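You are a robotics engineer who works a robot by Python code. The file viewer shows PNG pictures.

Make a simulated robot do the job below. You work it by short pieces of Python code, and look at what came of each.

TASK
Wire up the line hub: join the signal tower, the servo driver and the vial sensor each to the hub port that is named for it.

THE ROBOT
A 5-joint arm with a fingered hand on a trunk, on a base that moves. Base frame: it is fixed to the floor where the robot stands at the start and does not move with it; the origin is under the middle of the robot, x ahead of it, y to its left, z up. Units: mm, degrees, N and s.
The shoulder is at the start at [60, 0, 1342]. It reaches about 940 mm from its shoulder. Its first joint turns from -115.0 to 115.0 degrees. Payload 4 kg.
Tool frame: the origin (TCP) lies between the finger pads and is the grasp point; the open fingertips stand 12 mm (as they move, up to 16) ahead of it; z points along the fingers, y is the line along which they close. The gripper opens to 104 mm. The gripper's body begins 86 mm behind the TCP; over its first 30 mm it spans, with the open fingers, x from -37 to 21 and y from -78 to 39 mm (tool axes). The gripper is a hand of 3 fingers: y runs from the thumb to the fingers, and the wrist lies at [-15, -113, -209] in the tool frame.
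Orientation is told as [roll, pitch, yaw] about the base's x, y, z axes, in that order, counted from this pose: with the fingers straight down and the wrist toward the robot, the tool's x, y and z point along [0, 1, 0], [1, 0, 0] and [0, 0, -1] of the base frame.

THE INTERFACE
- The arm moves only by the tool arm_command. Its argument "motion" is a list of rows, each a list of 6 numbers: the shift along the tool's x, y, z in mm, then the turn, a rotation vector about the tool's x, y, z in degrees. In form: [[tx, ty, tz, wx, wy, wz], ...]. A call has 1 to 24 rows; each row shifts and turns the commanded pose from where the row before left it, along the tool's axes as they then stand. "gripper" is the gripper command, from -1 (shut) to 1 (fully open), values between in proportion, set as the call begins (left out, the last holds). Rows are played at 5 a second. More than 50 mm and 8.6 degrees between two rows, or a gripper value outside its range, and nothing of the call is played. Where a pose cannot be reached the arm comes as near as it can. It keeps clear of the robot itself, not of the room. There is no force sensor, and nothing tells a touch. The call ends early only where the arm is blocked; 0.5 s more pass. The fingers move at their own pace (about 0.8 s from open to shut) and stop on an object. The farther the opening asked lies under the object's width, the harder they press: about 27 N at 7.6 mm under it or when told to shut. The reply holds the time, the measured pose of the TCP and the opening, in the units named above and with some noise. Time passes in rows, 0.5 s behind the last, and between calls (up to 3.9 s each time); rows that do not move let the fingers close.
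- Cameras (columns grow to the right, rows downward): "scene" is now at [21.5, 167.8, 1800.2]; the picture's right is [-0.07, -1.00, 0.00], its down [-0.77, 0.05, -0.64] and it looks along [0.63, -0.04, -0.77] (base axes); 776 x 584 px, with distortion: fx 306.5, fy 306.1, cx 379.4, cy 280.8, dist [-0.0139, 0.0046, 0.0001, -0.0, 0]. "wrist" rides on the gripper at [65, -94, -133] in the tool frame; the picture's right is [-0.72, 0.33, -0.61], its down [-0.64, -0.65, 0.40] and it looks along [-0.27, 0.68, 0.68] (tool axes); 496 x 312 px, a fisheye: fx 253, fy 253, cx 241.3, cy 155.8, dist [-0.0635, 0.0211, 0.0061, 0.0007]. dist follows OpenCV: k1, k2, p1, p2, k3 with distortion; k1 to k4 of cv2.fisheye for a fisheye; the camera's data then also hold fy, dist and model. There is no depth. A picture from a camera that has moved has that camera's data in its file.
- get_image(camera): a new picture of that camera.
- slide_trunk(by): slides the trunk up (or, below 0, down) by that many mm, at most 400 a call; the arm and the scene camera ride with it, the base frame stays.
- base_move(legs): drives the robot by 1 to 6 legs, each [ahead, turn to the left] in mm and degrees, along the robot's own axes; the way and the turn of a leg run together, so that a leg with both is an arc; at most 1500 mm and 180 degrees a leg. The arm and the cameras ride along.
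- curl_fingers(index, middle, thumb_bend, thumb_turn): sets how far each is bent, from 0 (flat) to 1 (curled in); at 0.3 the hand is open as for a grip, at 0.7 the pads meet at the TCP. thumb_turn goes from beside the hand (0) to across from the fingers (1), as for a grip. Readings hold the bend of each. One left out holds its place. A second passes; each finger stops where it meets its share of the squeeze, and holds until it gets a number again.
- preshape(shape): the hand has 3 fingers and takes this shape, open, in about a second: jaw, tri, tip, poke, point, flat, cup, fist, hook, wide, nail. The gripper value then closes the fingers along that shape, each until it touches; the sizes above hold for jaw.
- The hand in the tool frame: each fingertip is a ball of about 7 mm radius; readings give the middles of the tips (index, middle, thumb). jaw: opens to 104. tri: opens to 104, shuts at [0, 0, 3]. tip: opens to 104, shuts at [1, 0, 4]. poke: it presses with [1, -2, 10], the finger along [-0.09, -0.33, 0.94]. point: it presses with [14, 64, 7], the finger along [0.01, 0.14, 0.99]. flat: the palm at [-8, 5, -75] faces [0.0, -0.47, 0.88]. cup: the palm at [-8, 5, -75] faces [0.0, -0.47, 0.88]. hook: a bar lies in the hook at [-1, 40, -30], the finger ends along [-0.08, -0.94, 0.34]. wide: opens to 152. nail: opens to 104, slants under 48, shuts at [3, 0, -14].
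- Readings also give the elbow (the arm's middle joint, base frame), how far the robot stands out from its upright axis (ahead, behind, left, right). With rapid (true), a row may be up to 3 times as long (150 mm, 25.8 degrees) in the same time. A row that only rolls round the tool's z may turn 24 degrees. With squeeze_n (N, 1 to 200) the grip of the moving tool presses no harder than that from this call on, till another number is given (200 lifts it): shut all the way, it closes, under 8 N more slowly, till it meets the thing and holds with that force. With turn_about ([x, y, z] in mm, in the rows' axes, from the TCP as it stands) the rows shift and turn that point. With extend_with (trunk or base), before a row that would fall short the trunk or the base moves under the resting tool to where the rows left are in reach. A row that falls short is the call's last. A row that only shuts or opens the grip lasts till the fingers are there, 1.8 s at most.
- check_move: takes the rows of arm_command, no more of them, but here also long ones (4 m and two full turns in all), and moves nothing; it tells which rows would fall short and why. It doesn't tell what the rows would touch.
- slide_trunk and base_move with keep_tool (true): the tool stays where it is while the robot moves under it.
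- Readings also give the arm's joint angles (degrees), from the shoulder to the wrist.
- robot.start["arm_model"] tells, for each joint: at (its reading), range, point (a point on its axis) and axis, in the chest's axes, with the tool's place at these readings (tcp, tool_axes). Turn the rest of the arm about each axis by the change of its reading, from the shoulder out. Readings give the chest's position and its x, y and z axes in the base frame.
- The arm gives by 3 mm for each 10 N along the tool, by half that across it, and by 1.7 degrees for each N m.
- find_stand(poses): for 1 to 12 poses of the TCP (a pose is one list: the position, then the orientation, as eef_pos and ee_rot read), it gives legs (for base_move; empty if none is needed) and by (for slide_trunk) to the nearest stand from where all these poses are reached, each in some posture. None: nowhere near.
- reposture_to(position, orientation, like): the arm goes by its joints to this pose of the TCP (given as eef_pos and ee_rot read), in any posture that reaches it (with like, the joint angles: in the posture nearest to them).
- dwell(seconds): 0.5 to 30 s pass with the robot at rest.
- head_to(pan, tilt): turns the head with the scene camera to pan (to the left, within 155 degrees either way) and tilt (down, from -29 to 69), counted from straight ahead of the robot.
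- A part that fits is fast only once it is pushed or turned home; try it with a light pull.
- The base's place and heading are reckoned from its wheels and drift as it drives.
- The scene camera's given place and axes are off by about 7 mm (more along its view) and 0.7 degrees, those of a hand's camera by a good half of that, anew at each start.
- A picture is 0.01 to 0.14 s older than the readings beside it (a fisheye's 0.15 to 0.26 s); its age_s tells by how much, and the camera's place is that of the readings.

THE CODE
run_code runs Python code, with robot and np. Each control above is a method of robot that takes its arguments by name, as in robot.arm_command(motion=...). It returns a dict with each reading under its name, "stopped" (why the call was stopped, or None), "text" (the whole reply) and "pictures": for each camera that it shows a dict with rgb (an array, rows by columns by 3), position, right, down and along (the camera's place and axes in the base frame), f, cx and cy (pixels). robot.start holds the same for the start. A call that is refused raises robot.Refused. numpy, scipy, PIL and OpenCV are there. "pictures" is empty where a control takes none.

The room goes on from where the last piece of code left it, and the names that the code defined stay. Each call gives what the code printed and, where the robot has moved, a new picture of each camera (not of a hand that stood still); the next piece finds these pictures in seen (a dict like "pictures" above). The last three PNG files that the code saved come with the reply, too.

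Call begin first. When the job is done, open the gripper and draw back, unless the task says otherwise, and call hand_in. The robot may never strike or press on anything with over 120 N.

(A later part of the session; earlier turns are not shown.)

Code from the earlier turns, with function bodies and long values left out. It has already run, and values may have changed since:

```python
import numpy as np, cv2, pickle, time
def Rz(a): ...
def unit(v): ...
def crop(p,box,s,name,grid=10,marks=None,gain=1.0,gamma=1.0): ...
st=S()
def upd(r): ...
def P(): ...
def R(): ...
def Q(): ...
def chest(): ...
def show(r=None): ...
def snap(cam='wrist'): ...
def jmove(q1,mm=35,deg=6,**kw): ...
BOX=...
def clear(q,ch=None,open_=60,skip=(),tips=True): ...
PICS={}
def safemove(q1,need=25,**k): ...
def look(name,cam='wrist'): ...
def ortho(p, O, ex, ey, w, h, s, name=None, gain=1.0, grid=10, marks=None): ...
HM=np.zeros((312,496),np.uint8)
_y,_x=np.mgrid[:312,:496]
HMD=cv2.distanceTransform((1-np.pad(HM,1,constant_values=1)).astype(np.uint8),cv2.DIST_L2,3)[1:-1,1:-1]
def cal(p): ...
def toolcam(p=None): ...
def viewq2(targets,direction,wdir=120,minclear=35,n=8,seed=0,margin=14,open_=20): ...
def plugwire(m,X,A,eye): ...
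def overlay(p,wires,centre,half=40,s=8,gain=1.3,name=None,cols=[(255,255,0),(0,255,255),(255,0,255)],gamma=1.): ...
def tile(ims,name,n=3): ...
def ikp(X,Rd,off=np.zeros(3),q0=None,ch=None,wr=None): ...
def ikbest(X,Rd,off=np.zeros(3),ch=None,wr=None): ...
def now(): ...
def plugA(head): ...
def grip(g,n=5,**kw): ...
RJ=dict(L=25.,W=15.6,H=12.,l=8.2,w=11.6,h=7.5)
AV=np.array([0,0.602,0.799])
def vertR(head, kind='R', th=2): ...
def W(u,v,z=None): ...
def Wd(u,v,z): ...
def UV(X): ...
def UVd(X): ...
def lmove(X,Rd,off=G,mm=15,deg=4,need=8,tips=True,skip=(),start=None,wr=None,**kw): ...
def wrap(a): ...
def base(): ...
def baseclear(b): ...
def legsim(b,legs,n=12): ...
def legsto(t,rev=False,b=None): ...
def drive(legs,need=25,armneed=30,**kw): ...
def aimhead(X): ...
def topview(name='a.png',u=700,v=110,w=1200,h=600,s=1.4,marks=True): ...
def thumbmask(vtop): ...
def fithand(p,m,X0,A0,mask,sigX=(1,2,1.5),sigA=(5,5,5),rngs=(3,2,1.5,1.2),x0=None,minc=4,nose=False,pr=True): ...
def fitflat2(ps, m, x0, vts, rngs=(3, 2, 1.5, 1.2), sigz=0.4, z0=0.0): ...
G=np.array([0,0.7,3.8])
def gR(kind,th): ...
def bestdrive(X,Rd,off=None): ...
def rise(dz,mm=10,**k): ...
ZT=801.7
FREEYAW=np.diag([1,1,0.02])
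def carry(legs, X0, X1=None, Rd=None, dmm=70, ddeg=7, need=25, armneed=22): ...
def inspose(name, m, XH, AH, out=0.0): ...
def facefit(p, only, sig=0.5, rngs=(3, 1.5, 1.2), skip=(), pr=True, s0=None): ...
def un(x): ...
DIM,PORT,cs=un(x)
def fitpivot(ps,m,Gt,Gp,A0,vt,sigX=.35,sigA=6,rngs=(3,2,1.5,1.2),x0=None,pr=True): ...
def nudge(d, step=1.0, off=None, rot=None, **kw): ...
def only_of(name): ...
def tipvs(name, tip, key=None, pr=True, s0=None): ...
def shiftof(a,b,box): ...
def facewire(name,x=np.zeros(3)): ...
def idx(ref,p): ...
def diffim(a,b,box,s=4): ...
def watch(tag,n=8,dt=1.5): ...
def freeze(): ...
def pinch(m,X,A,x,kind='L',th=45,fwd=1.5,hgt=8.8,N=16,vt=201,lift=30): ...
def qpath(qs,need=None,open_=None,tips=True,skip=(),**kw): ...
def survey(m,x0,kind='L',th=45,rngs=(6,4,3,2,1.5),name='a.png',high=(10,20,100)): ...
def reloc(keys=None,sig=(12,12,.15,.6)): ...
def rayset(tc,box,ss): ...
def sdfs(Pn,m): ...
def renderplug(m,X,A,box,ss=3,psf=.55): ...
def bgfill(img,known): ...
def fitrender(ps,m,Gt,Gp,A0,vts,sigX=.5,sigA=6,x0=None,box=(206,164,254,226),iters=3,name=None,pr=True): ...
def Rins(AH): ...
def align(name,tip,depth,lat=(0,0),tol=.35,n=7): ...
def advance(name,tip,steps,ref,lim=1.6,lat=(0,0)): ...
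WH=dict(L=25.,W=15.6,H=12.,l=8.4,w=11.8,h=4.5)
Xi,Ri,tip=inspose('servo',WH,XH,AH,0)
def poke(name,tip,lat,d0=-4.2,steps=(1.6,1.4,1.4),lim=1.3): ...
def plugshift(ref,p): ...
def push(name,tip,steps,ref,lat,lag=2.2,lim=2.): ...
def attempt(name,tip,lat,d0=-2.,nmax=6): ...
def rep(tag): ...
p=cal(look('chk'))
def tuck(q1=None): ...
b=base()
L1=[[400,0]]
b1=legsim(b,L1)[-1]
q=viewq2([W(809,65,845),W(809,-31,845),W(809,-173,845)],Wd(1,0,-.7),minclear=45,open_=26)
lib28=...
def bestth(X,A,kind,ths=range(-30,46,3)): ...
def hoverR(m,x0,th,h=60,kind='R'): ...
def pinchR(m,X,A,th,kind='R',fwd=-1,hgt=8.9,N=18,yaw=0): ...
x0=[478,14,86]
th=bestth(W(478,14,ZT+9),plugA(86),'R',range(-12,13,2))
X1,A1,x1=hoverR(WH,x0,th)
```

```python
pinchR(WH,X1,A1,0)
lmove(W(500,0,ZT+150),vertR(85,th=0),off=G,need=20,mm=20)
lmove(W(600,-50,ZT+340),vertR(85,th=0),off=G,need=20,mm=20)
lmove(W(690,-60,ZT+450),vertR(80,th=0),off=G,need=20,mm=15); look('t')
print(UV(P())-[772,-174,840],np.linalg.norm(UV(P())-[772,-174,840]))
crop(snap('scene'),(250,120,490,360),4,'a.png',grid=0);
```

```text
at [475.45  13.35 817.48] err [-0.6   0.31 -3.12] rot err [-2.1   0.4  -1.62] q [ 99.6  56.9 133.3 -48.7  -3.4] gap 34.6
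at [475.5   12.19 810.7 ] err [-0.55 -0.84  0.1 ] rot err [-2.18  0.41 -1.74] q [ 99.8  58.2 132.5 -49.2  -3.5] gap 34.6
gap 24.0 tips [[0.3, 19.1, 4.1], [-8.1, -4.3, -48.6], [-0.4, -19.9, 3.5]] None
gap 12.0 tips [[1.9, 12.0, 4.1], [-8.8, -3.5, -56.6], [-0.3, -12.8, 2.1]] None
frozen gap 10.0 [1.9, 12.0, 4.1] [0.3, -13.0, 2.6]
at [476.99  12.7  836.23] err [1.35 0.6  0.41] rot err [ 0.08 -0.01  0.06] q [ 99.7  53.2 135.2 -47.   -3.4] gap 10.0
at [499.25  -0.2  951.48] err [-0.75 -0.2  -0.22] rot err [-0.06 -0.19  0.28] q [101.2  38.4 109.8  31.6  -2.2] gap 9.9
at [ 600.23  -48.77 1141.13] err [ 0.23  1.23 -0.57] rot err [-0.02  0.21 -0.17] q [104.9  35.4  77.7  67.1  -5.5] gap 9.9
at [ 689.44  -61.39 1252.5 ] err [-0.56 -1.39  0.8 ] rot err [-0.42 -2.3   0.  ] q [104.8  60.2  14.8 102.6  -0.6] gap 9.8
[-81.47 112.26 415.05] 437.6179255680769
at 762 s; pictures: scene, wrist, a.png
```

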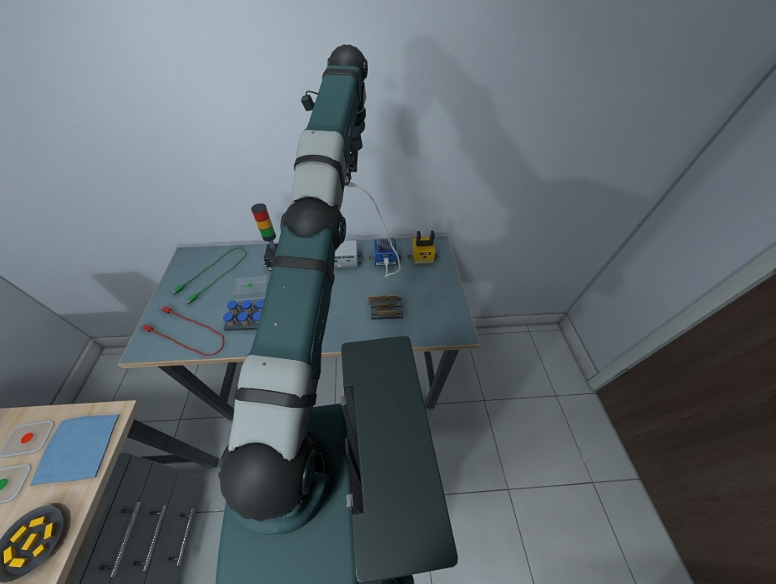

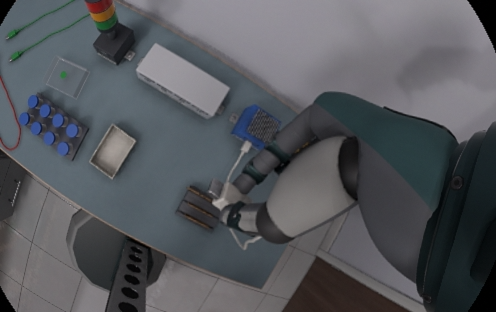

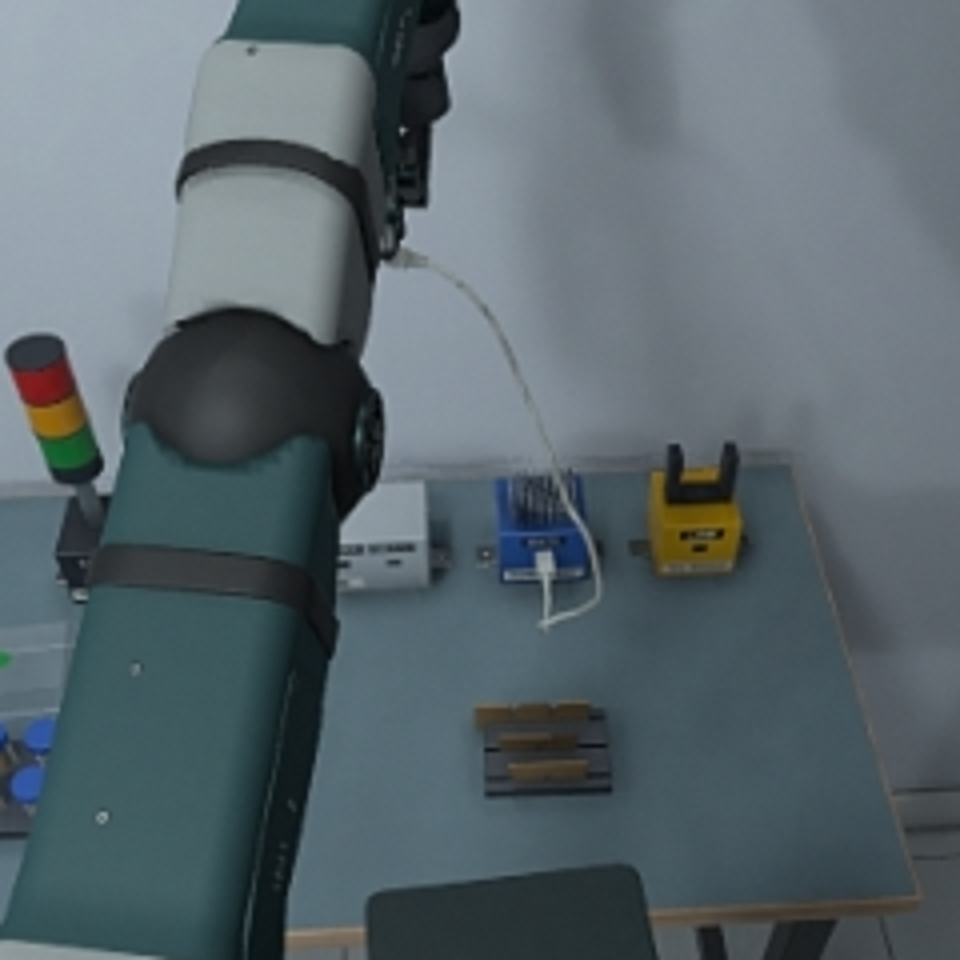

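```python
for u,v,h,hd in [(690,20,420,80),(660,35,370,80),(560,35,275,80),(530,45,210,55),(600,25,140,15)]:
    lmove(W(u,v,ZT+h),vertR(hd,th=0),off=G,need=20,mm=15)
look('t')
crop(snap('scene'),(250,160,450,360),4,'a.png',grid=0);
```

```text
at [ 691.26   19.84 1223.34] err [ 1.26 -0.16  1.64] rot err [ 0.06  0.16 -0.38] q [97.7 54.3 31.3 94.5  6.9] gap 9.8
at [ 658.29   36.52 1170.32] err [-1.71  1.52 -1.38] rot err [-0.02  0.21  0.03] q [96.4 43.6 59.  77.6  7.8] gap 9.8
at [ 561.85   34.98 1076.21] err [ 1.85 -0.02 -0.49] rot err [-0.02 -0.24  0.1 ] q [96.9 31.8 95.1 52.8  7.2] gap 9.8
at [ 531.     42.43 1011.1 ] err [ 1.   -2.57 -0.6 ] rot err [ 0.03 -0.07 -0.03] q [ 97.7  32.8 106.5  40.6  31.5] gap 9.8
at [599.52  26.18 941.65] err [-0.48  1.18 -0.05] rot err [-0.    0.1   0.33] q [99.9 46.3 95.7 38.1 69.1] gap 9.8
at 774 s; pictures: scene, wrist, a.png
```

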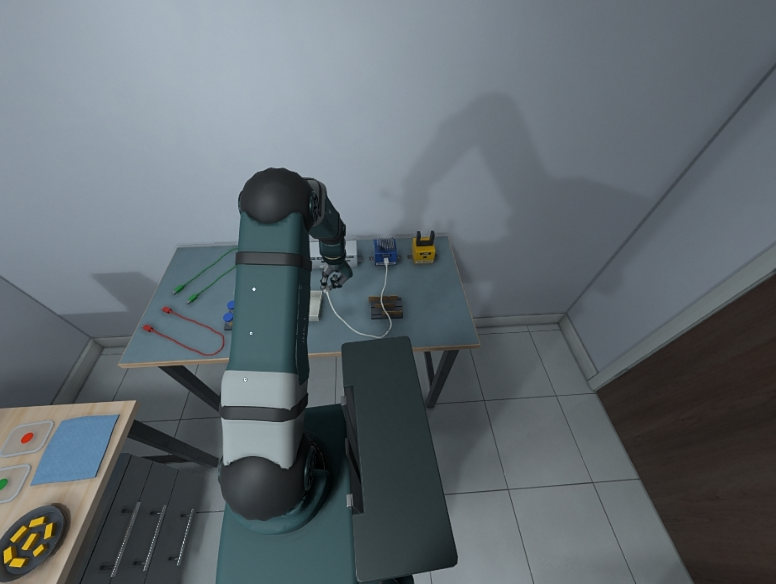

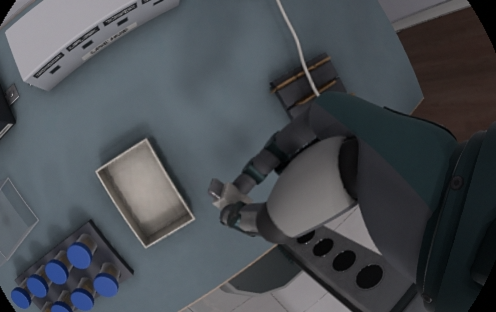

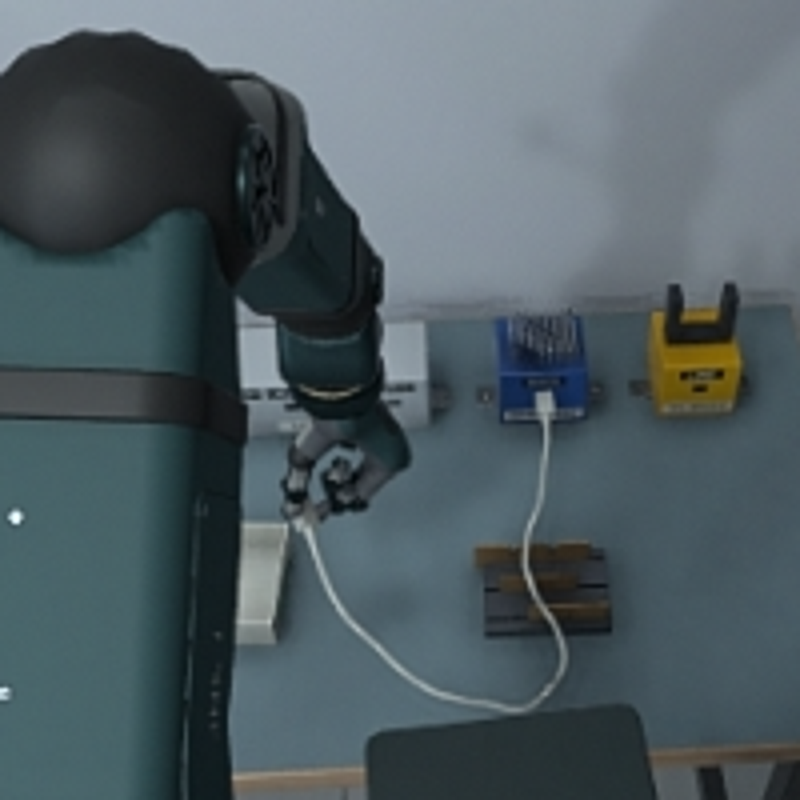

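```python
BOX['pcb']=(556,655,-232,-88,46)
for u,v,h,hd in [(610,-5,70,0),(635,-20,30,-5)]:
    lmove(W(u,v,ZT+h),vertR(hd,th=0),off=G,need=12,mm=12,tips=False)
lmove(W(655,-22,ZT+19),vertR(-5,th=0),off=G,need=4,mm=6,tips=False)
grip(-0.5,n=7); rise(70); p=cal(look('t'))
ortho(p,W(640,-20,ZT+12),Wd(0,-1,0),Wd(1,0,0),160,160,4,'b.png',gain=1.4)
tuck(40); topview(u=650,v=-80,w=600,h=460,s=1.6);
```

```text
at [608.97  -5.5  872.01] err [-1.03 -0.5   0.31] rot err [ 0.01  0.06 -0.15] q [103.1  55.6  92.2  32.3  81.3] gap 9.8
Traceback (most recent call last):
  File "code84", line 4, in <module>
    lmove(W(u,v,ZT+h),vertR(hd,th=0),off=G,need=12,mm=12,tips=False)
    ~~~~~^^^^^^^^^^^^^^^^^^^^^^^^^^^^^^^^^^^^^^^^^^^^^^^^^^^^^^^^^^^
RuntimeError: clearance (np.float64(4.8), 'pcb', 2)
at 776 s; pictures: scene, wrist
```

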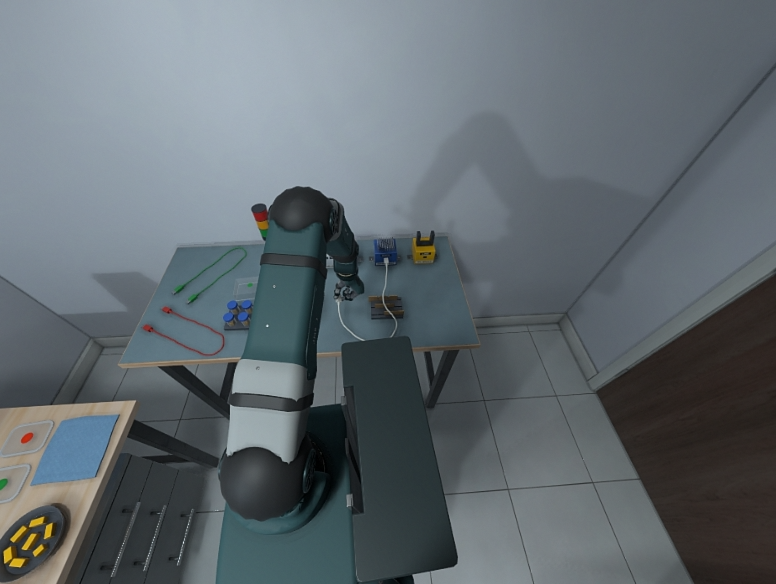

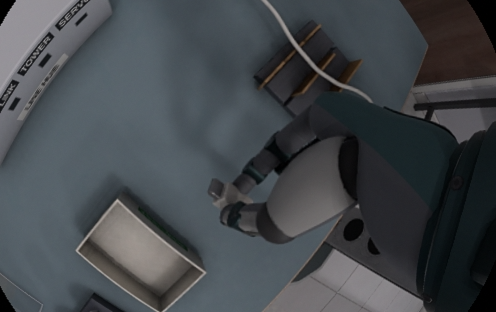

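```python
lmove(W(650,2,ZT+40),vertR(0,th=0),off=G,need=10,mm=12,tips=False)
lmove(W(690,0,ZT+19),vertR(-5,th=0),off=G,need=4,mm=6,tips=False)
grip(-0.5,n=7); rise(70); p=cal(look('t'))
ortho(p,W(670,-20,ZT+12),Wd(0,-1,0),Wd(1,0,0),160,160,4,'b.png',gain=1.4)
tuck(40); topview(u=650,v=-80,w=600,h=460,s=1.6);
```

```text
at [650.05   3.09 842.33] err [0.05 1.09 0.63] rot err [ 0.01  0.1  -0.07] q [101.6  64.1  79.6  36.4  82.7] gap 9.8
at [689.58  -1.04 820.52] err [-0.42 -1.04 -0.18] rot err [ 0.06  0.1  -0.12] q [101.4  71.9  66.5  41.7  88. ] gap 9.8
gap 27.1 tips [[-0.3, 19.6, 4.3], [-8.3, -3.8, -47.1], [-0.1, -20.6, 3.2]] None
at [689.68  -0.24 891.88] err [-0.12  0.83  0.7 ] rot err [ 0.   -0.   -0.05] q [101.3  62.7  71.8  45.4  88.1] gap 27.1
safemove lift 0 clear 55.3
at 790 s; pictures: scene, wrist, b.png, a.png
```

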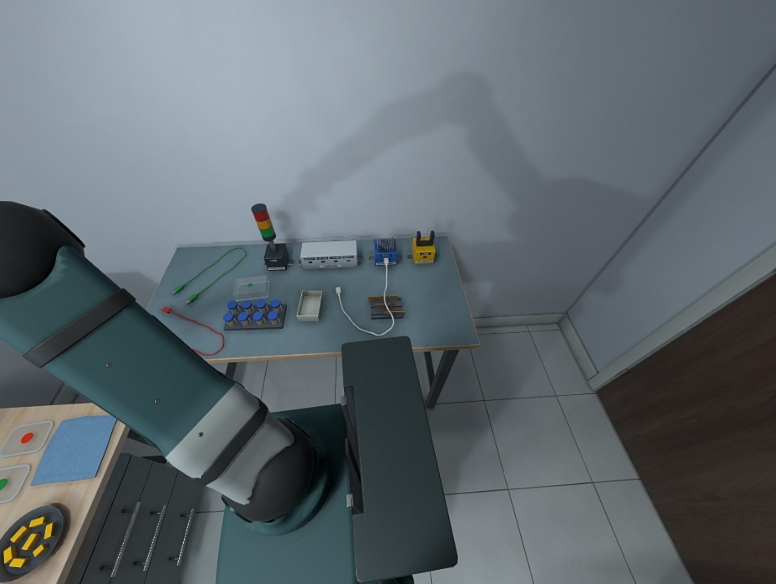

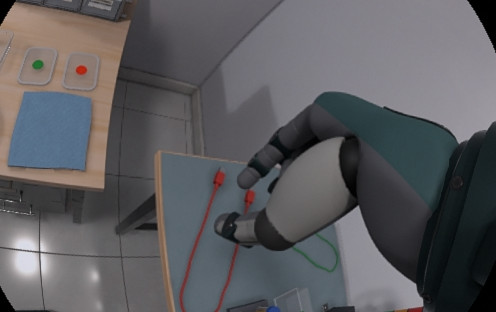

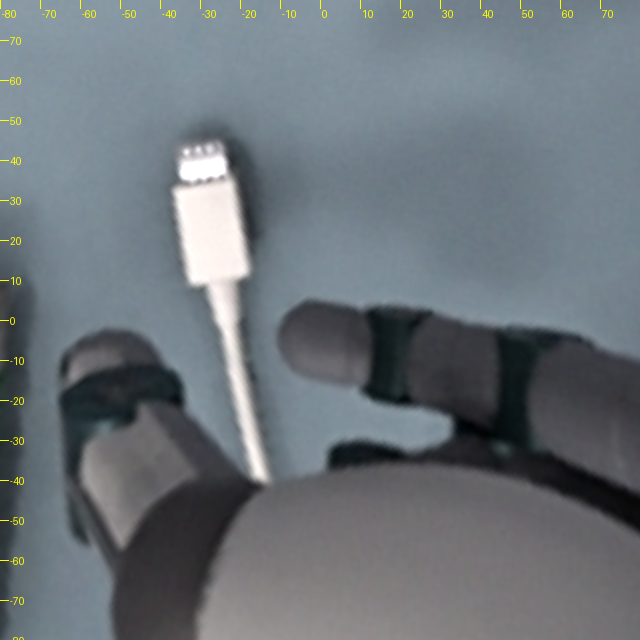

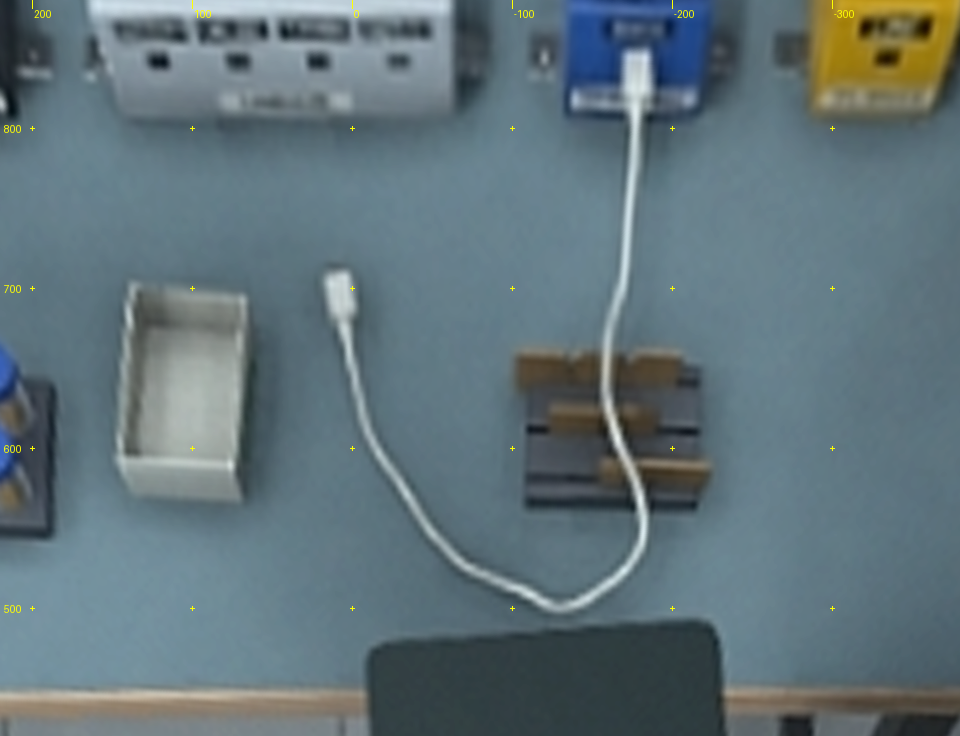

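```python
BOX.pop('pcb'); BOX.update(pcb=(556,655,-220,-105,14),b1=(570,584,-232,-148,50),b2=(602,616,-196,-118,50),b3=(632,648,-212,-96,50))
tuck(75)
b=base(); L1=legsto((95,-480),rev=True); b1=legsim(b,L1)[-1]; drive(L1)
L2=legsto((210,-692,52),rev=True); drive(L2)
q=Q(); q[0]=0; jmove(q)
show(upd(robot.slide_trunk(by=-90)))
aimhead(W(650,-60))
q=viewq2([W(809,65,845),W(809,-31,845),W(809,-173,845)],Wd(1,0.3,-.7),minclear=45,open_=26)
safemove(q,need=30,open_=26); reloc()
X1=W(692,7.5,ZT+6);A1=plugA(9)
for th in [38,40,42,44]:
    q,dp,de=ikbest(X1+[0,0,3],A1@gR('L',th),G); q2,dp2,de2=ikbest(W(795,-31,843),plugA(0)@gR('L',th),G); print(th,q,de,clear(q,open_=37,tips=False),'|',q2,de2,clear(q2,open_=14,tips=False))
```

```text
safemove lift 0 clear 144.1
legs [[0.0, -3.0], [-458.5, 0.0]] base clear 77 arm clear 101.0
base [  92.59 -474.14   91.46] wanted [  95.   -480.     91.18] None
legs [[0.0, 26.9], [-247.5, 0.0], [0.0, -66.3]] base clear 50 arm clear 59.8
base [ 204.93 -682.38   52.96] wanted [ 210. -692.   52.] None
t 809.2 P [603.8, -41.5, 978.8] rot [0.0, 2.0, 64.2] gap 27.1 q [ -0.1  29.9 105.4   9.8  -0.1] base [332.6, -626.0, 63.8] chest [336.4, -626.8, 1142.1] stopped None
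view q [  4.63  60.35  72.73 -16.09 -70.95] cam [ 662.47 -173.5   952.67] dist 222 px [[205.0, 109.0], [158.0, 152.0], [48.0, 271.0]] (np.float64(50.2), 'servo', 18)
safemove lift 0 clear 50.2
localize du,dv,dz,dyaw [ 1.22  4.25 -0.02 -0.21] feat [['hSENSOR.port', 'hSENSOR.lab', 'hUPLINK.port', 'hUPLINK.lab', 'hTOWER.port', 'hTOWER.lab', 'hSERVO.port', 'hSERVO.lab']] res px 0.07 TA 10.63 OFF [ 3.46 13.15  0.02]
localize2 du,dv,dz,dyaw [-0.1  -0.06  0.03  0.  ] sd [0.46 0.39 0.14 0.1 ] n [367] med [0.09] TA 10.63 OFF [ 3.37 13.02  0.05]
38 [ -3.67  74.02  59.11  -5.15 -54.18] [-0.87 -2.12 -2.75] (np.float64(3.6), 'box', 1) | [  3.89  76.87  46.89   4.18 -53.25] [-0.78 -1.36 -1.88] (np.float64(17.5), 'hub', 8)
40 [ -3.72  73.86  60.31  -7.46 -55.31] [-0.63 -1.52 -2.06] (np.float64(4.3), 'box', 1) | [  3.84  76.39  48.62   1.67 -54.4 ] [-0.46 -0.8  -1.16] (np.float64(18.7), 'hub', 8)
42 [ -3.76  73.74  61.43  -9.76 -56.45] [-0.4  -0.97 -1.37] (np.float64(5.0), 'box', 1) | [  3.79  76.    50.22  -0.82 -55.57] [-0.17 -0.29 -0.44] (np.float64(19.8), 'hub', 8)
44 [ -3.81  73.69  62.49 -12.07 -57.62] [-0.19 -0.46 -0.68] (np.float64(5.8), 'box', 1) | [  3.74  75.69  51.7   -3.28 -56.77] [0.1  0.18 0.29] (np.float64(18.3), 'b3', 22)
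at 815 s; pictures: scene, wrist
```

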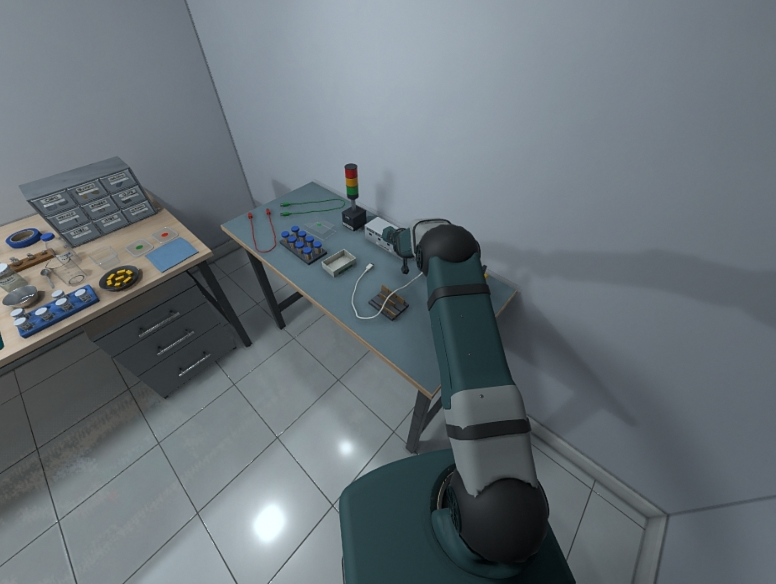

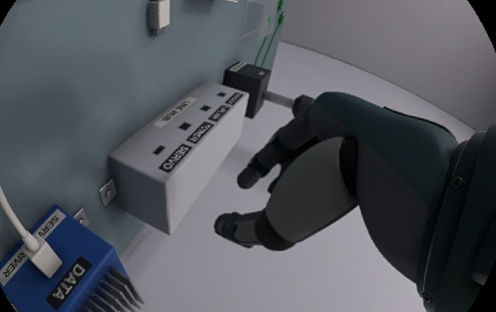

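```python
lib29 = r'''
HMD0=HMD.copy(); _H=HM.copy()
cv2.fillPoly(_H,[np.array([(213,192),(217,165),(205,120),(190,60),(215,60),(228,120),(237,168),(246,176),(246,210),(216,215)])],1)
HMD1=cv2.distanceTransform((1-np.pad(_H,1,constant_values=1)).astype(np.uint8),cv2.DIST_L2,3)[1:-1,1:-1]
def holding(on):
    global HMD
    HMD=HMD1 if on else HMD0
def vtop(): return 196+.6*st.r['finger_gap']
def survey(m,x0,kind='L',th=45,rngs=(6,4,3,2,1.5),name='a.png',high=(10,20,100)):
    holding(False); X=W(x0[0],x0[1],ZT+m['H']/2); A=plugA(x0[2]); Rg=A@gR(kind,th)
    q=ikbest(X+A@high,Rg,G,wr=FREEYAW)[0]; safemove(q,need=20,open_=32); look('s0')
    X,A,x0=fitflat2([cal(PICS['s0'])],m,x0,[None],rngs=rngs,sigz=.1); Rg=A@gR(kind,th)
    lmove(X+[0,0,30],Rg,off=G,wr=FREEYAW,need=8); look('s1')
    ps=[cal(PICS[k]) for k in ['s0','s1']]; X,A,x=fitflat2(ps,m,x0,[None,vtop()],rngs=(3,2,1.5),sigz=.15)
    tile([overlay(p,[plugwire(m,X,A,p['position'])],X,half=28,s=6,gain=1.6) for p in ps],name)
    print('drive',bestdrive(X,A@gR(kind,th)),'rot err',ikp(X,A@gR(kind,th),G)[2])
    return X,A,x
def pinch(m,X,A,x,kind='L',th=45,fwd=1.5,hgt=8.8,N=16,lift=30):
    Rg=A@gR(kind,th); gp=np.array([fwd,0,hgt-m['H']/2]); Xg=X+A@gp
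    lmove(Xg+[0,0,2],Rg,off=G,mm=6,tips=False,need=5)
    def rel(key):
        p=cal(look(key)); tc=toolcam(p); X0=p['tR'].T@(X-p['tp']); A0=p['tR'].T@A
        Xt,At,xx,_=fithand(tc,m,X0,A0,thumbmask(vtop()),sigX=(.5,.5,.5),sigA=(.05,.05,.05),pr=False,rngs=(3,2,1.5))
        g=At.T@(G-Xt); print('pinch in plug axes',g); return Xt,At,g
    for i in range(3):
        Xt,At,g=rel('p3'); e=gp-g
        if abs(e[2])<.45 and np.abs(e[:2]).max()<1.: break
        nudge(UVd(A@e),1.5)
    else: Xt,At,g=rel('p3')
    grip(-0.55,n=5); grip(-1,n=5,squeeze_n=N); freeze(); look('p5'); holding(True)
    rise(lift,mm=6); look('p6')
    return Xt,At,g
Gt=np.array([0.2,0.3,3.7])
'''
open('lib29.py','w').write(lib29); exec(lib29)
grip(-0.13)
X1,A1,x1=survey(WH,[692,7.5,9],th=44)
```

```text
gap 44.8 tips [[-0.8, 30.8, 4.0], [-8.3, -3.8, -47.1], [-0.1, -29.8, 2.7]] None
safemove lift 0 clear 41.7
fit u,v,head,dz [690.2    7.82   9.39  -0.  ] n [111] med 0.16
at [690.28   7.48 837.52] err [ 0.09 -0.34 -0.17] rot err [-0.12  0.19 -1.38] q [ -3.9  69.9  65.1 -10.7 -56.9] gap 44.8
fit u,v,head,dz [691.02   8.33   8.98  -0.87] n [111, 104] med 0.19
drive [141.92 467.53] rot err [-0.17 -0.41 -0.6 ]
at 820 s; pictures: scene, wrist, a.png
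```

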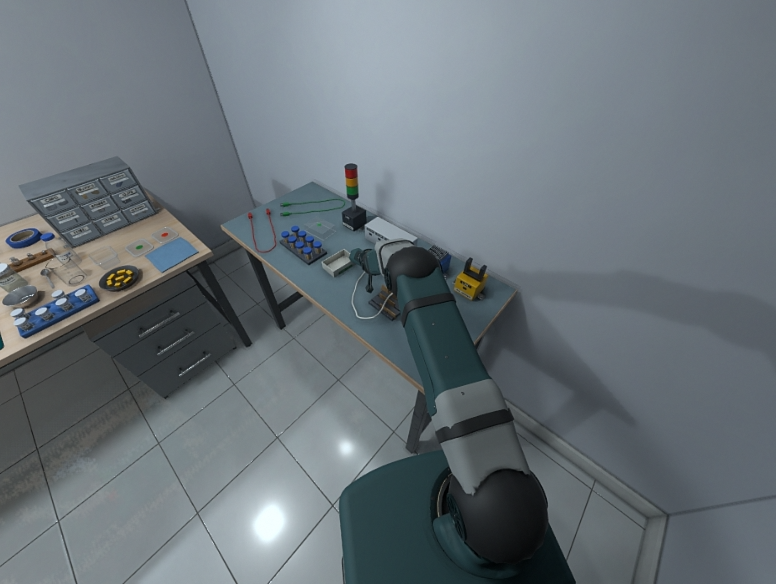

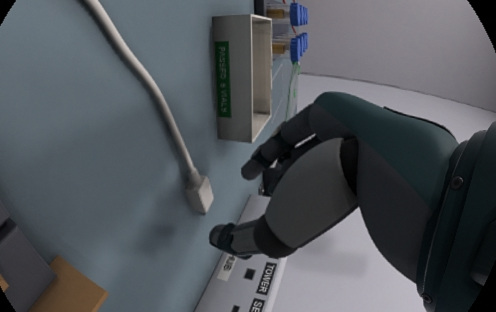

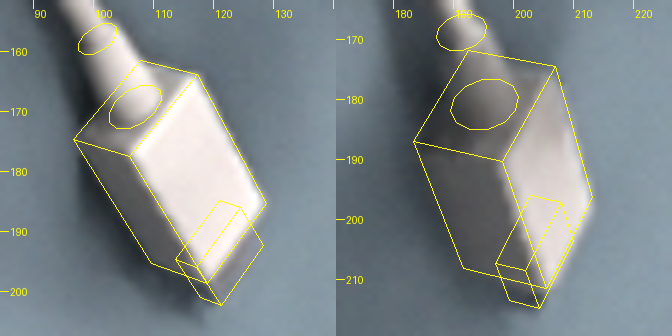

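```python
X1=W(690.5,8.0,ZT+5.8); A1=plugA(9.2)
XT,AT,g=pinch(WH,X1,A1,x1,th=44)
Gp=AT.T@(Gt-XT); print(Gp); Gp[1]=0
lmove(W(725,-25,ZT+32),now()[1],off=G,wr=FREEYAW,tips=False); look('j4')
XH,AH,xh,vis=fitrender([PICS['p6'],PICS['j4']],WH,Gt,Gp,AT,[201,201],sigX=.7); tile(vis,'a.png',n=2)
Xi,Ri,tip=inspose('hSERVO',WH,XH,AH,0); print(ikp(Xi,Ri,tip))
```

```text
at [692.59  10.45 811.6 ] err [ 0.61  2.21 -0.7 ] rot err [-0.19 -0.41 -0.85] q [ -3.9  73.9  61.8 -11.6 -57.6] gap 44.8
pinch in plug axes [5.32 3.21 3.34]
pinch in plug axes [ 0.91 -0.56  3.69]
pinch in plug axes [ 0.47 -0.94  2.7 ]
pinch in plug axes [ 1.27 -0.41  2.57]
gap 25.4 tips [[-0.8, 18.8, 4.8], [-8.3, -3.8, -47.1], [0.2, -19.6, 2.1]] None
gap 12.4 tips [[0.7, 12.8, 3.5], [-9.8, -2.7, -53.7], [0.4, -13.1, 2.3]] None
frozen gap 9.9 [0.7, 12.8, 3.5] [0.4, -13.1, 2.3]
at [690.91   7.67 840.73] err [-0.19  0.66  0.18] rot err [ 0.04 -0.03  0.05] q [ -3.9  69.4  65.6 -11.  -57.5] gap 9.9
[ 1.06 -0.81  2.5 ]
at [724.81 -25.01 834.98] err [-0.19 -0.01  1.28] rot err [-0.05 -0.   -3.4 ] q [ -0.5  69.2  67.2 -12.3 -57.5] gap 9.9
pivot [ 0.54 -0.57 -0.32] roll,pitch,yaw [0.55 0.75 2.6 ] nose shift [ 0.48  0.36 -0.57] rms [5.8, 5.3]
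(array([  3.47,  74.66,  53.69,  -4.22, -55.66]), np.float64(0.0005898603745799541), array([1.21, 2.14, 3.42]))
at 834 s; pictures: scene, wrist, a.png
```

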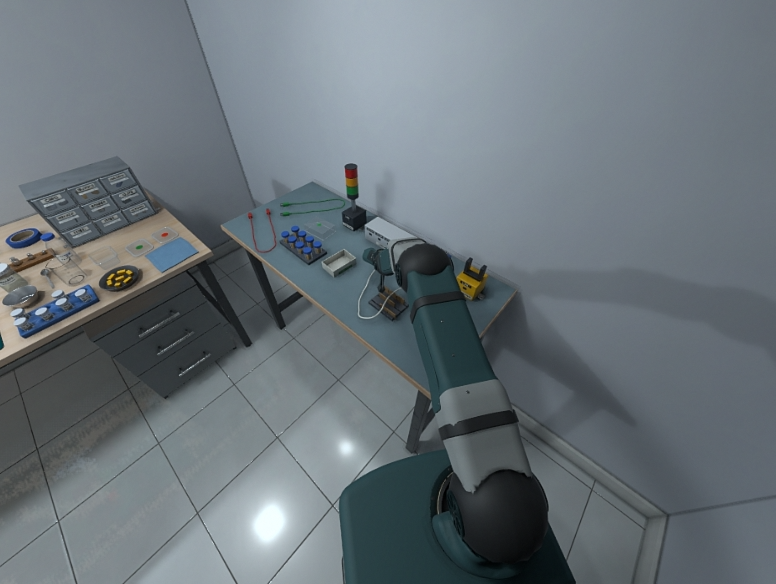

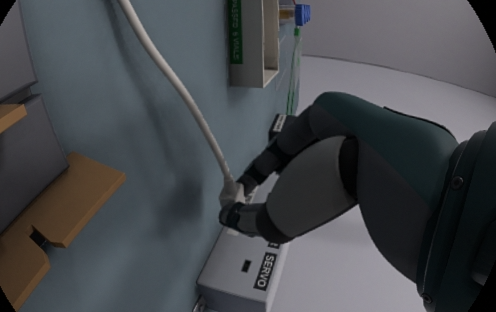

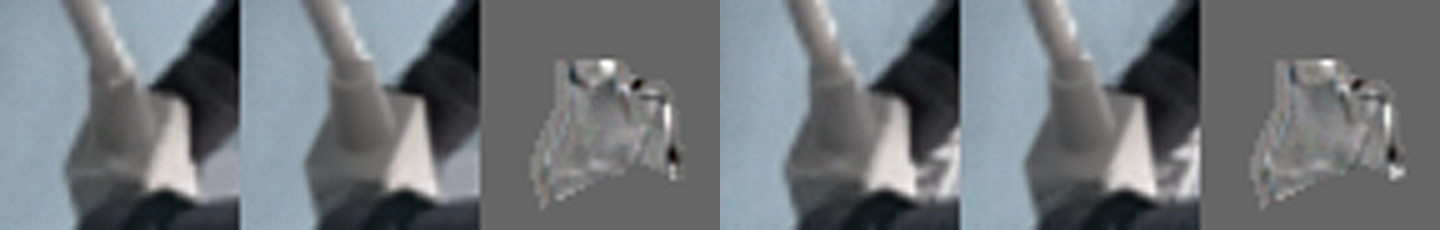

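```python
lib30 = r'''
def fixstand(Xi,Ri,tip,hold,dD=0.,turns=range(-60,61,5),tol=1.3,Dmax=655):
    err=np.linalg.norm(ikp(Xi,Ri,tip)[2])
    if err<tol: print('stand ok',round(err,1)); return False
    wv=UV(Xi+Ri@(np.array([-15,-113,-209.])-tip))[:2]; a=unit(UVd(Ri@AV)[:2]); b=base(); c,Cm=chest(); j0=UV(c+Cm@[60,-.2,0])[:2]; r=np.linalg.norm(j0-b[:2]); best=[]
    for t in turns:
        h=np.array([np.cos(np.radians(b[2]+t)),np.sin(np.radians(b[2]+t))])
        if abs(h[0]*a[1]-h[1]*a[0])<.25: continue
        s,D=np.linalg.solve(np.c_[h,a],wv-b[:2]-r*h); L=[l for l in [[0,float(t)],[float(s),0]] if abs(l[0])+abs(l[1])>.5]
        if not 420<D<Dmax or abs(wrap(b[2]+t-np.degrees(np.arctan2(a[1],a[0]))))>95: continue
        cl=min(baseclear(x) for x in legsim(b,L)); best.append((abs(t)*1.5+abs(s)*.6+max(45-cl,0)*8,L,D,cl))
    best.sort(key=lambda x:x[0]); print('err',round(err,1),'legs',best[0][1:]); carry(best[0][1],hold,armneed=15,ddeg=6); return True
'''
open('lib30.py','w').write(lib30); exec(lib30)
rise(60)
fixstand(Xi,Ri,tip,W(725,-20,ZT+95))
Xi,Ri,tip=inspose('hSERVO',WH,XH,AH,0)
lmove(W(755,-20,ZT+70),Ri,off=tip); look('i1')
lmove(W(770,-28,ZT+45),Ri,off=tip); look('i2')
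reloc(['i1','i2'],sig=(8,8,.15,.6))
Xi,Ri,tip=inspose('hSERVO',WH,XH,AH,0); print(ikp(Xi,Ri,tip)); print(plugshift(PICS['j4'],PICS['i2']))
lmove(Xi+Wd(-12,0,0),Ri,off=tip,tips=False,mm=8)
e,ref=align('hSERVO',tip,-2.5,lat=(0.1,0.1))
p=ref; overlay(p,[facewire('hSERVO')],p['tp']+p['tR']@tip,half=70,s=5,gain=1.4,name='a.png');
```

```text
at [723.78 -25.8  895.02] err [-1.19 -0.74  0.08] rot err [ 0. -0.  0.] q [ -0.5  61.6  71.5  -9.  -57.6] gap 9.9
err 4.2 legs ([[0, 50.0], [34.12888487838474, 0]], np.float64(648.5839067598099), np.float64(45.0541116620177))
base clear 45 pieces 10
last q [ 53.94  64.08  65.92  -5.92 -57.6 ]
base [ 203.68 -655.65  103.97] wanted [ 197.92 -655.56  103.17] pinch [721.34 -11.8  898.55] gap 9.8
at [755.   -23.2  872.96] err [ 0.   -3.2   1.26] rot err [1.28 1.07 2.2 ] q [ 56.1  66.2  65.5  -8.  -56.6] gap 9.8
at [770.03 -25.92 847.1 ] err [0.03 2.08 0.4 ] rot err [0.7  1.04 1.53] q [ 57.   71.   60.1  -6.9 -57.1] gap 9.8
localize du,dv,dz,dyaw [-2.26  4.2  -0.01  0.42] feat [['tower.port', 'tower.name', 'hSERVO.port'], ['tower.port', 'tower.name']] res px 0.12 TA 11.05 OFF [ 0.6  10.73  0.04]
localize2 du,dv,dz,dyaw [0.27 0.39 0.05 0.18] sd [0.84 0.39 0.15 0.17] n [85, 35] med [0.11, 0.08] TA 11.23 OFF [0.89 8.66 0.09]
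(array([ 58.75,  77.12,  48.7 ,  -1.82, -58.58]), np.float64(9.614196293968452e-06), array([0.02, 0.03, 0.06]))
(array([-0.13,  0.36]), array([0.14, 0.04]))
at [796.52 -30.71 839.65] err [-0.35  0.24 -0.35] rot err [ 0.04 -0.13  0.68] q [ 58.2  75.1  53.   -4.2 -58.7] gap 9.8
aligned in 3 [-2.07  0.09 -0.2 ]
at 870 s; pictures: scene, wrist, a.png
```

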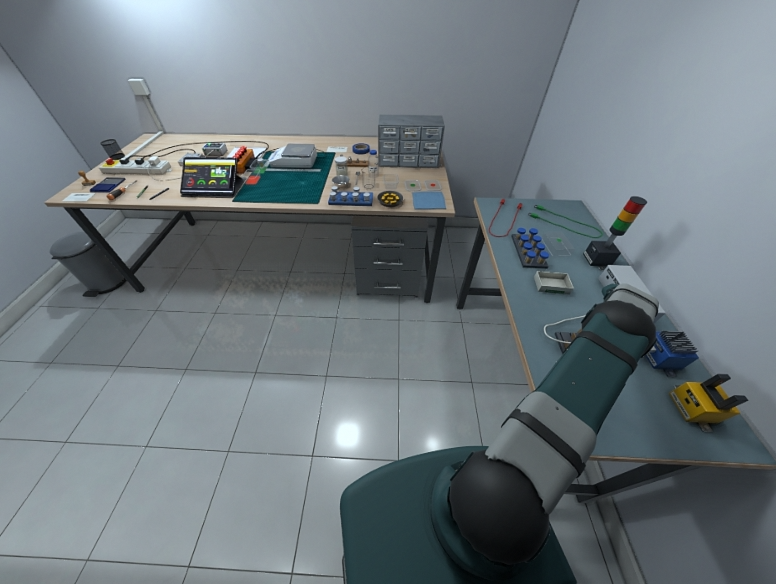

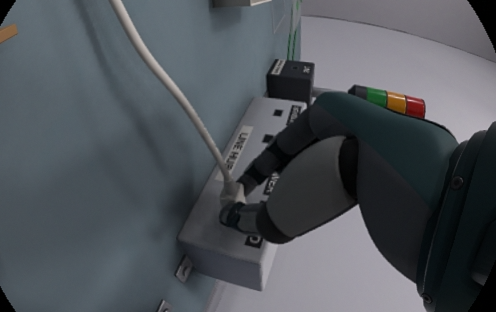

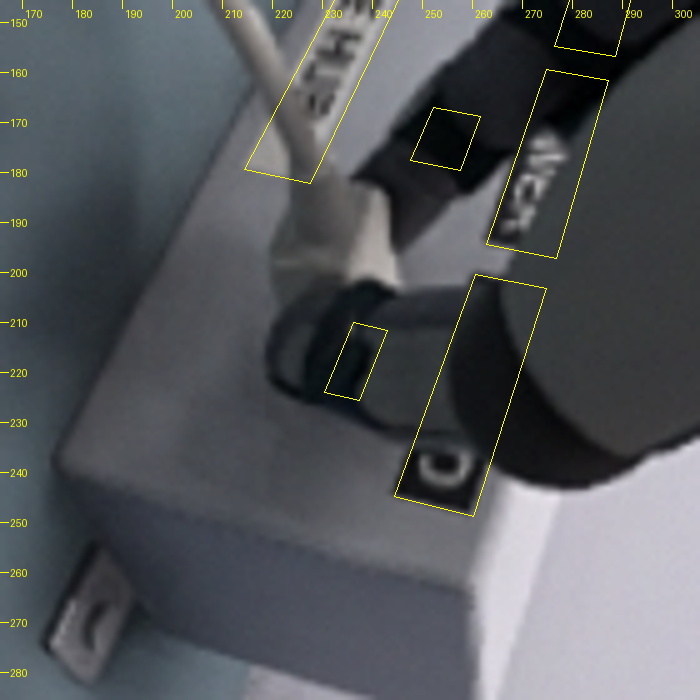

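```python
lib31 = r'''
_H=np.zeros((312,496),np.uint8)
cv2.fillPoly(_H,[np.array([(236,176),(248,153),(278,123),(310,98),(318,88),(380,98),(460,128),(496,118),(496,312),(380,312),(375,290),(385,255),(358,215),(300,244),(280,245),(264,240),(256,235),(240,235),(227,229),(217,223),(215,210)])],1)
cv2.fillPoly(_H,[np.array([(215,194),(219,170),(205,140),(190,110),(205,100),(228,140),(236,170),(246,176),(246,210),(216,215)])],1); _H[np.hypot(_x-241.3,_y-155.8)>262]=1
HMD1=cv2.distanceTransform((1-np.pad(_H,1,constant_values=1)).astype(np.uint8),cv2.DIST_L2,3)[1:-1,1:-1]
def depth(name,tip,ref,tag=''):
    e,p=tipvs(name,tip,'adv',pr=False); a,b=plugshift(ref,p); dp=e[0]+a[1]/.82
    print(tag,'tip',np.round(e,1),'plug',np.round(a,1),'thumb',np.round(b,1),'depth %.1f'%dp); return dp,e,a
def insert(name,tip,ref,cmd,full,lat=(0.1,0.1),maxlag=6.3,step=1.4,n=20):
    dp=cmd; wig=0; e,p=tipvs(name,tip,'adv',pr=False)
    for i in range(n):
        c=np.clip((np.array(lat)-e[1:])*.5,-.5,.5) if dp<1 else np.zeros(2)
        nudge([step,c[0],c[1]],.7,tip); cmd+=step; dp,e,a=depth(name,tip,ref,'cmd %.1f'%cmd)
        if not np.linalg.norm(a)<3.6: print('plug is slipping'); break
        if cmd-e[0]>maxlag:
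            if dp>full-1.6 or wig>=1: break
            wig+=1
            for d,r in [([0,.8,0],[3,0,-1.4]),([0,-.8,.8],[-3,0,1.4]),([0,-.8,-.8],[-3,0,1.4]),([0,.8,-.8],[3,0,-1.4]),([0,0,.8],None)]: nudge(d,.5,tip,rot=r)
            dp,e,a=depth(name,tip,ref,'wiggle')
            if cmd-e[0]>maxlag-1: break
    return cmd,dp
'''
open('lib31.py','w').write(lib31); exec(lib31); holding(True)
e,ref=align('hSERVO',tip,-2.,lat=(0.1,0.1))
cmd,dp=insert('hSERVO',tip,ref,e[0],7.)
```

```text
aligned in 1 [-2.19  0.35  0.4 ]
cmd -0.8 tip [-1.8  0.1  0.4] plug [ 0.  -0.1] thumb [-0.1 -0.1] depth -2.0
cmd 0.6 tip [-1.  -0.   0.4] plug [ 0.  -0.2] thumb [-0.1 -0.1] depth -1.3
cmd 2.0 tip [-0.3  0.  -0.6] plug [-0.3 -0.4] thumb [-0.3 -0.6] depth -0.7
cmd 3.4 tip [ 1.  -0.1 -0.5] plug [-0.3 -0.6] thumb [-0.7 -0.5] depth 0.4
cmd 4.8 tip [1.9 0.  0.4] plug [-0.2 -0.8] thumb [-1.  -0.8] depth 1.0
cmd 6.2 tip [3.  0.5 0.5] plug [-0.3 -1.1] thumb [-1.4 -1.5] depth 1.7
cmd 7.6 tip [4.9 0.5 0.9] plug [-0.3 -1.3] thumb [-1.7 -1.8] depth 3.4
cmd 9.0 tip [6.5 0.1 1.7] plug [-0.1 -1.5] thumb [-1.7 -1.8] depth 4.6
cmd 10.4 tip [ 6.9 -0.2  1.4] plug [-0.2 -1.4] thumb [-1.7 -1.8] depth 5.2
cmd 11.8 tip [ 7.7 -0.4  1.3] plug [-0.2 -1.5] thumb [-1.9 -2. ] depth 5.8
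cmd 13.2 tip [ 8.5 -0.3  1.2] plug [-0.4 -2. ] thumb [-2.3 -2. ] depth 6.0
cmd 14.6 tip [10.3 -0.6  1.4] plug [-0.6 -2.2] thumb [-2.8 -2.4] depth 7.6
cmd 16.0 tip [11.2 -0.4  1.3] plug [-0.7 -2.6] thumb [-2.9 -2.6] depth 7.9
cmd 17.4 tip [11.5 -0.2  1.4] plug [-0.7 -2.3] thumb [-3.  -2.7] depth 8.6
cmd 18.8 tip [12.1  0.7  1.4] plug [-1.2 -1.9] thumb [-3.8 -1.6] depth 9.9
at 889 s; pictures: scene, wrist
```

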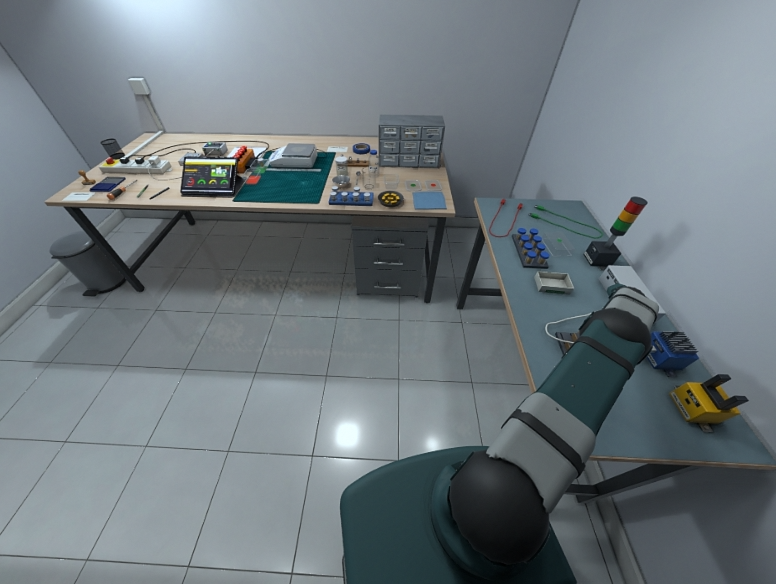

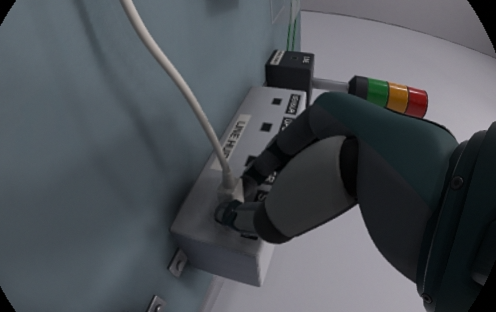

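```python
lib32 = r'''
def finish(name,tip,ref,cmd,pull=1.8,press=8.):
    dp,e,a=depth(name,tip,ref,'now'); 
    for i in range(5):
        gap=cmd-e[0]
        if gap<.8: break
        nudge([-gap,0,0],1.,tip); cmd-=gap; dp,e,a=depth(name,tip,ref,'unload cmd %.1f'%cmd)
    z=e[0]; nudge([z-pull-cmd,0,0],.7,tip); cmd=z-pull; dp2,e2,a=depth(name,tip,ref,'pull cmd %.1f'%cmd)
    nudge([z+press-cmd,0,0],1.3,tip); depth(name,tip,ref,'press'); nudge([-press+.5,0,0],1.3,tip); depth(name,tip,ref,'rest')
def release(name,g=-0.45):
    grip(g,n=6); holding(False); nudge([-10,0,25],5); rise(55)
def inspect(name,fn='a.png',d=(.12,.1,-1)):
    u,v=PORT[name][:2]; q=viewq2([W(u-10,v,840)],Wd(*d),minclear=30,open_=26); safemove(q,need=25,open_=26); p=cal(look('chk'))
    x,ob=facefit(p,only_of(name),pr=False); return ortho(p,W(u+x[0],v+x[1],846+x[2])+Wd(-12,0,0),Wd(0,-1,0),Wd(1,0,0),70,60,7,fn,gain=1.4,grid=4)
'''
open('lib32.py','w').write(lib32); exec(lib32)
finish('hSERVO',tip,ref,cmd)
release('hSERVO'); BOX['wplug2']=(772,809,-40,-22,45)
inspect('hSERVO');
```

```text
now tip [12.   0.7  1.3] plug [-1.1 -1.9] thumb [-3.8 -1.4] depth 9.7
unload cmd 12.0 tip [10.8 -0.4  1. ] plug [-0.3 -2.2] thumb [-2.7 -1.5] depth 8.1
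unload cmd 10.8 tip [10.3 -0.7  1. ] plug [-0.2 -2.3] thumb [-2.3 -1.4] depth 7.4
pull cmd 8.5 tip [ 9.  -1.4  0.1] plug [ 0.  -2.6] thumb [-1.  -0.6] depth 5.9
press tip [11.7 -0.1  0.8] plug [-1.  -3.3] thumb [-2.6 -1.5] depth 7.6
rest tip [10.3 -1.4  0.3] plug [ 0.4 -3.7] thumb [-1.2 -1.5] depth 5.9
gap 30.2 tips [[1.2, 21.0, 3.4], [-8.5, -3.9, -46.8], [0.6, -21.9, 3.3]] None
at [790.54 -30.57 921.23] err [ 1.04  1.75 -0.5 ] rot err [-0. -0. -0.] q [ 58.9  67.7  53.8   2.5 -58.8] gap 30.6
view q [67.25 73.13 42.77 -5.74  0.47] cam [ 722.27 -102.82 1024.99] dist 213 px [[55.0, 271.0]] (np.float64(54.8), 'wall', 0)
safemove lift 0 clear 44.1
at 908 s; pictures: scene, wrist, a.png
```

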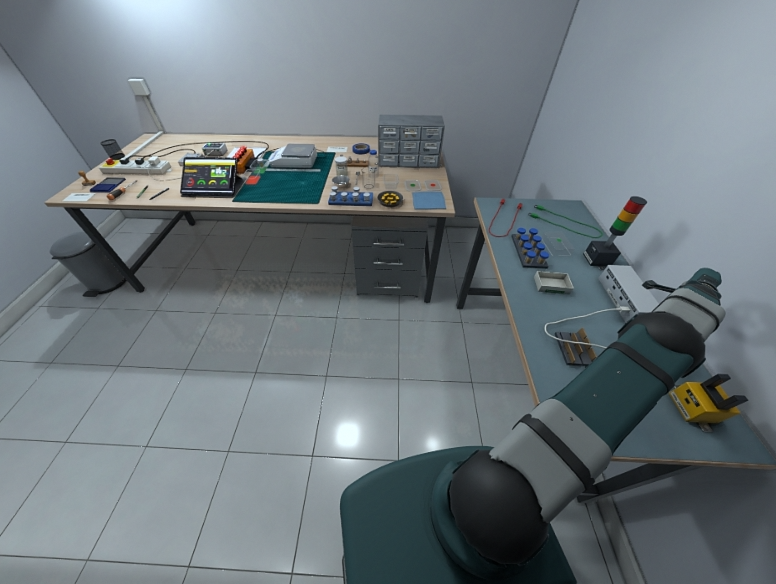

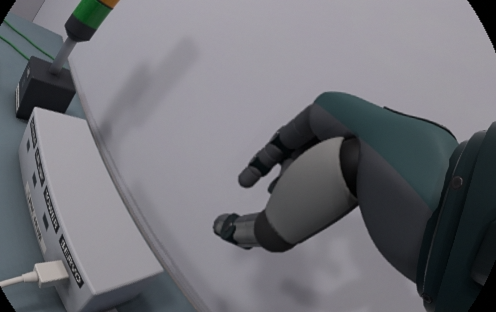

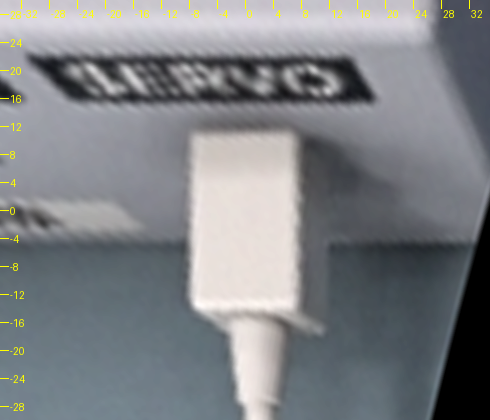

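```python
BOX['wleg']=(650,772,-185,-150,40); BOX['wleg2']=(700,772,-50,-22,40)
tuck(60); show(upd(robot.slide_trunk(by=200)))
drive(legsto((125,-380))); drive(legsto((212,-67,10)))
aimhead(W(700,100))
q=viewq2([W(809,246,845),W(809,113,845),W(809,17,845)],Wd(1,0.2,-.7),minclear=45,open_=26)
safemove(q,need=30,open_=26); reloc()
RJ=dict(L=25.,W=15.6,H=12.,l=12.,w=11.7,h=8.)
th=bestth(W(686,529,ZT+9),plugA(145),'R',range(-12,13,2))
grip(-0.35)
X1,A1,x1=hoverR(RJ,[686,529,145],th)
```

```text
safemove lift 0 clear 51.6
t 914.6 P [620.2, -56.1, 1178.0] rot [-0.2, 2.1, 54.8] gap 30.6 q [ 60.   29.6 105.3  10.2   0. ] base [324.5, -593.9, 114.6] chest [321.9, -596.9, 1338.5] stopped None
legs [[0.0, 2.0], [284.1, 0.0]] base clear 20 arm clear 292.0
Traceback (most recent call last):
  File "code92", line 4, in <module>
    drive(legsto((125,-380))); drive(legsto((212,-67,10)))
    ~~~~~^^^^^^^^^^^^^^^^^^^^
RuntimeError: no room
at 915 s; pictures: scene, wrist
```

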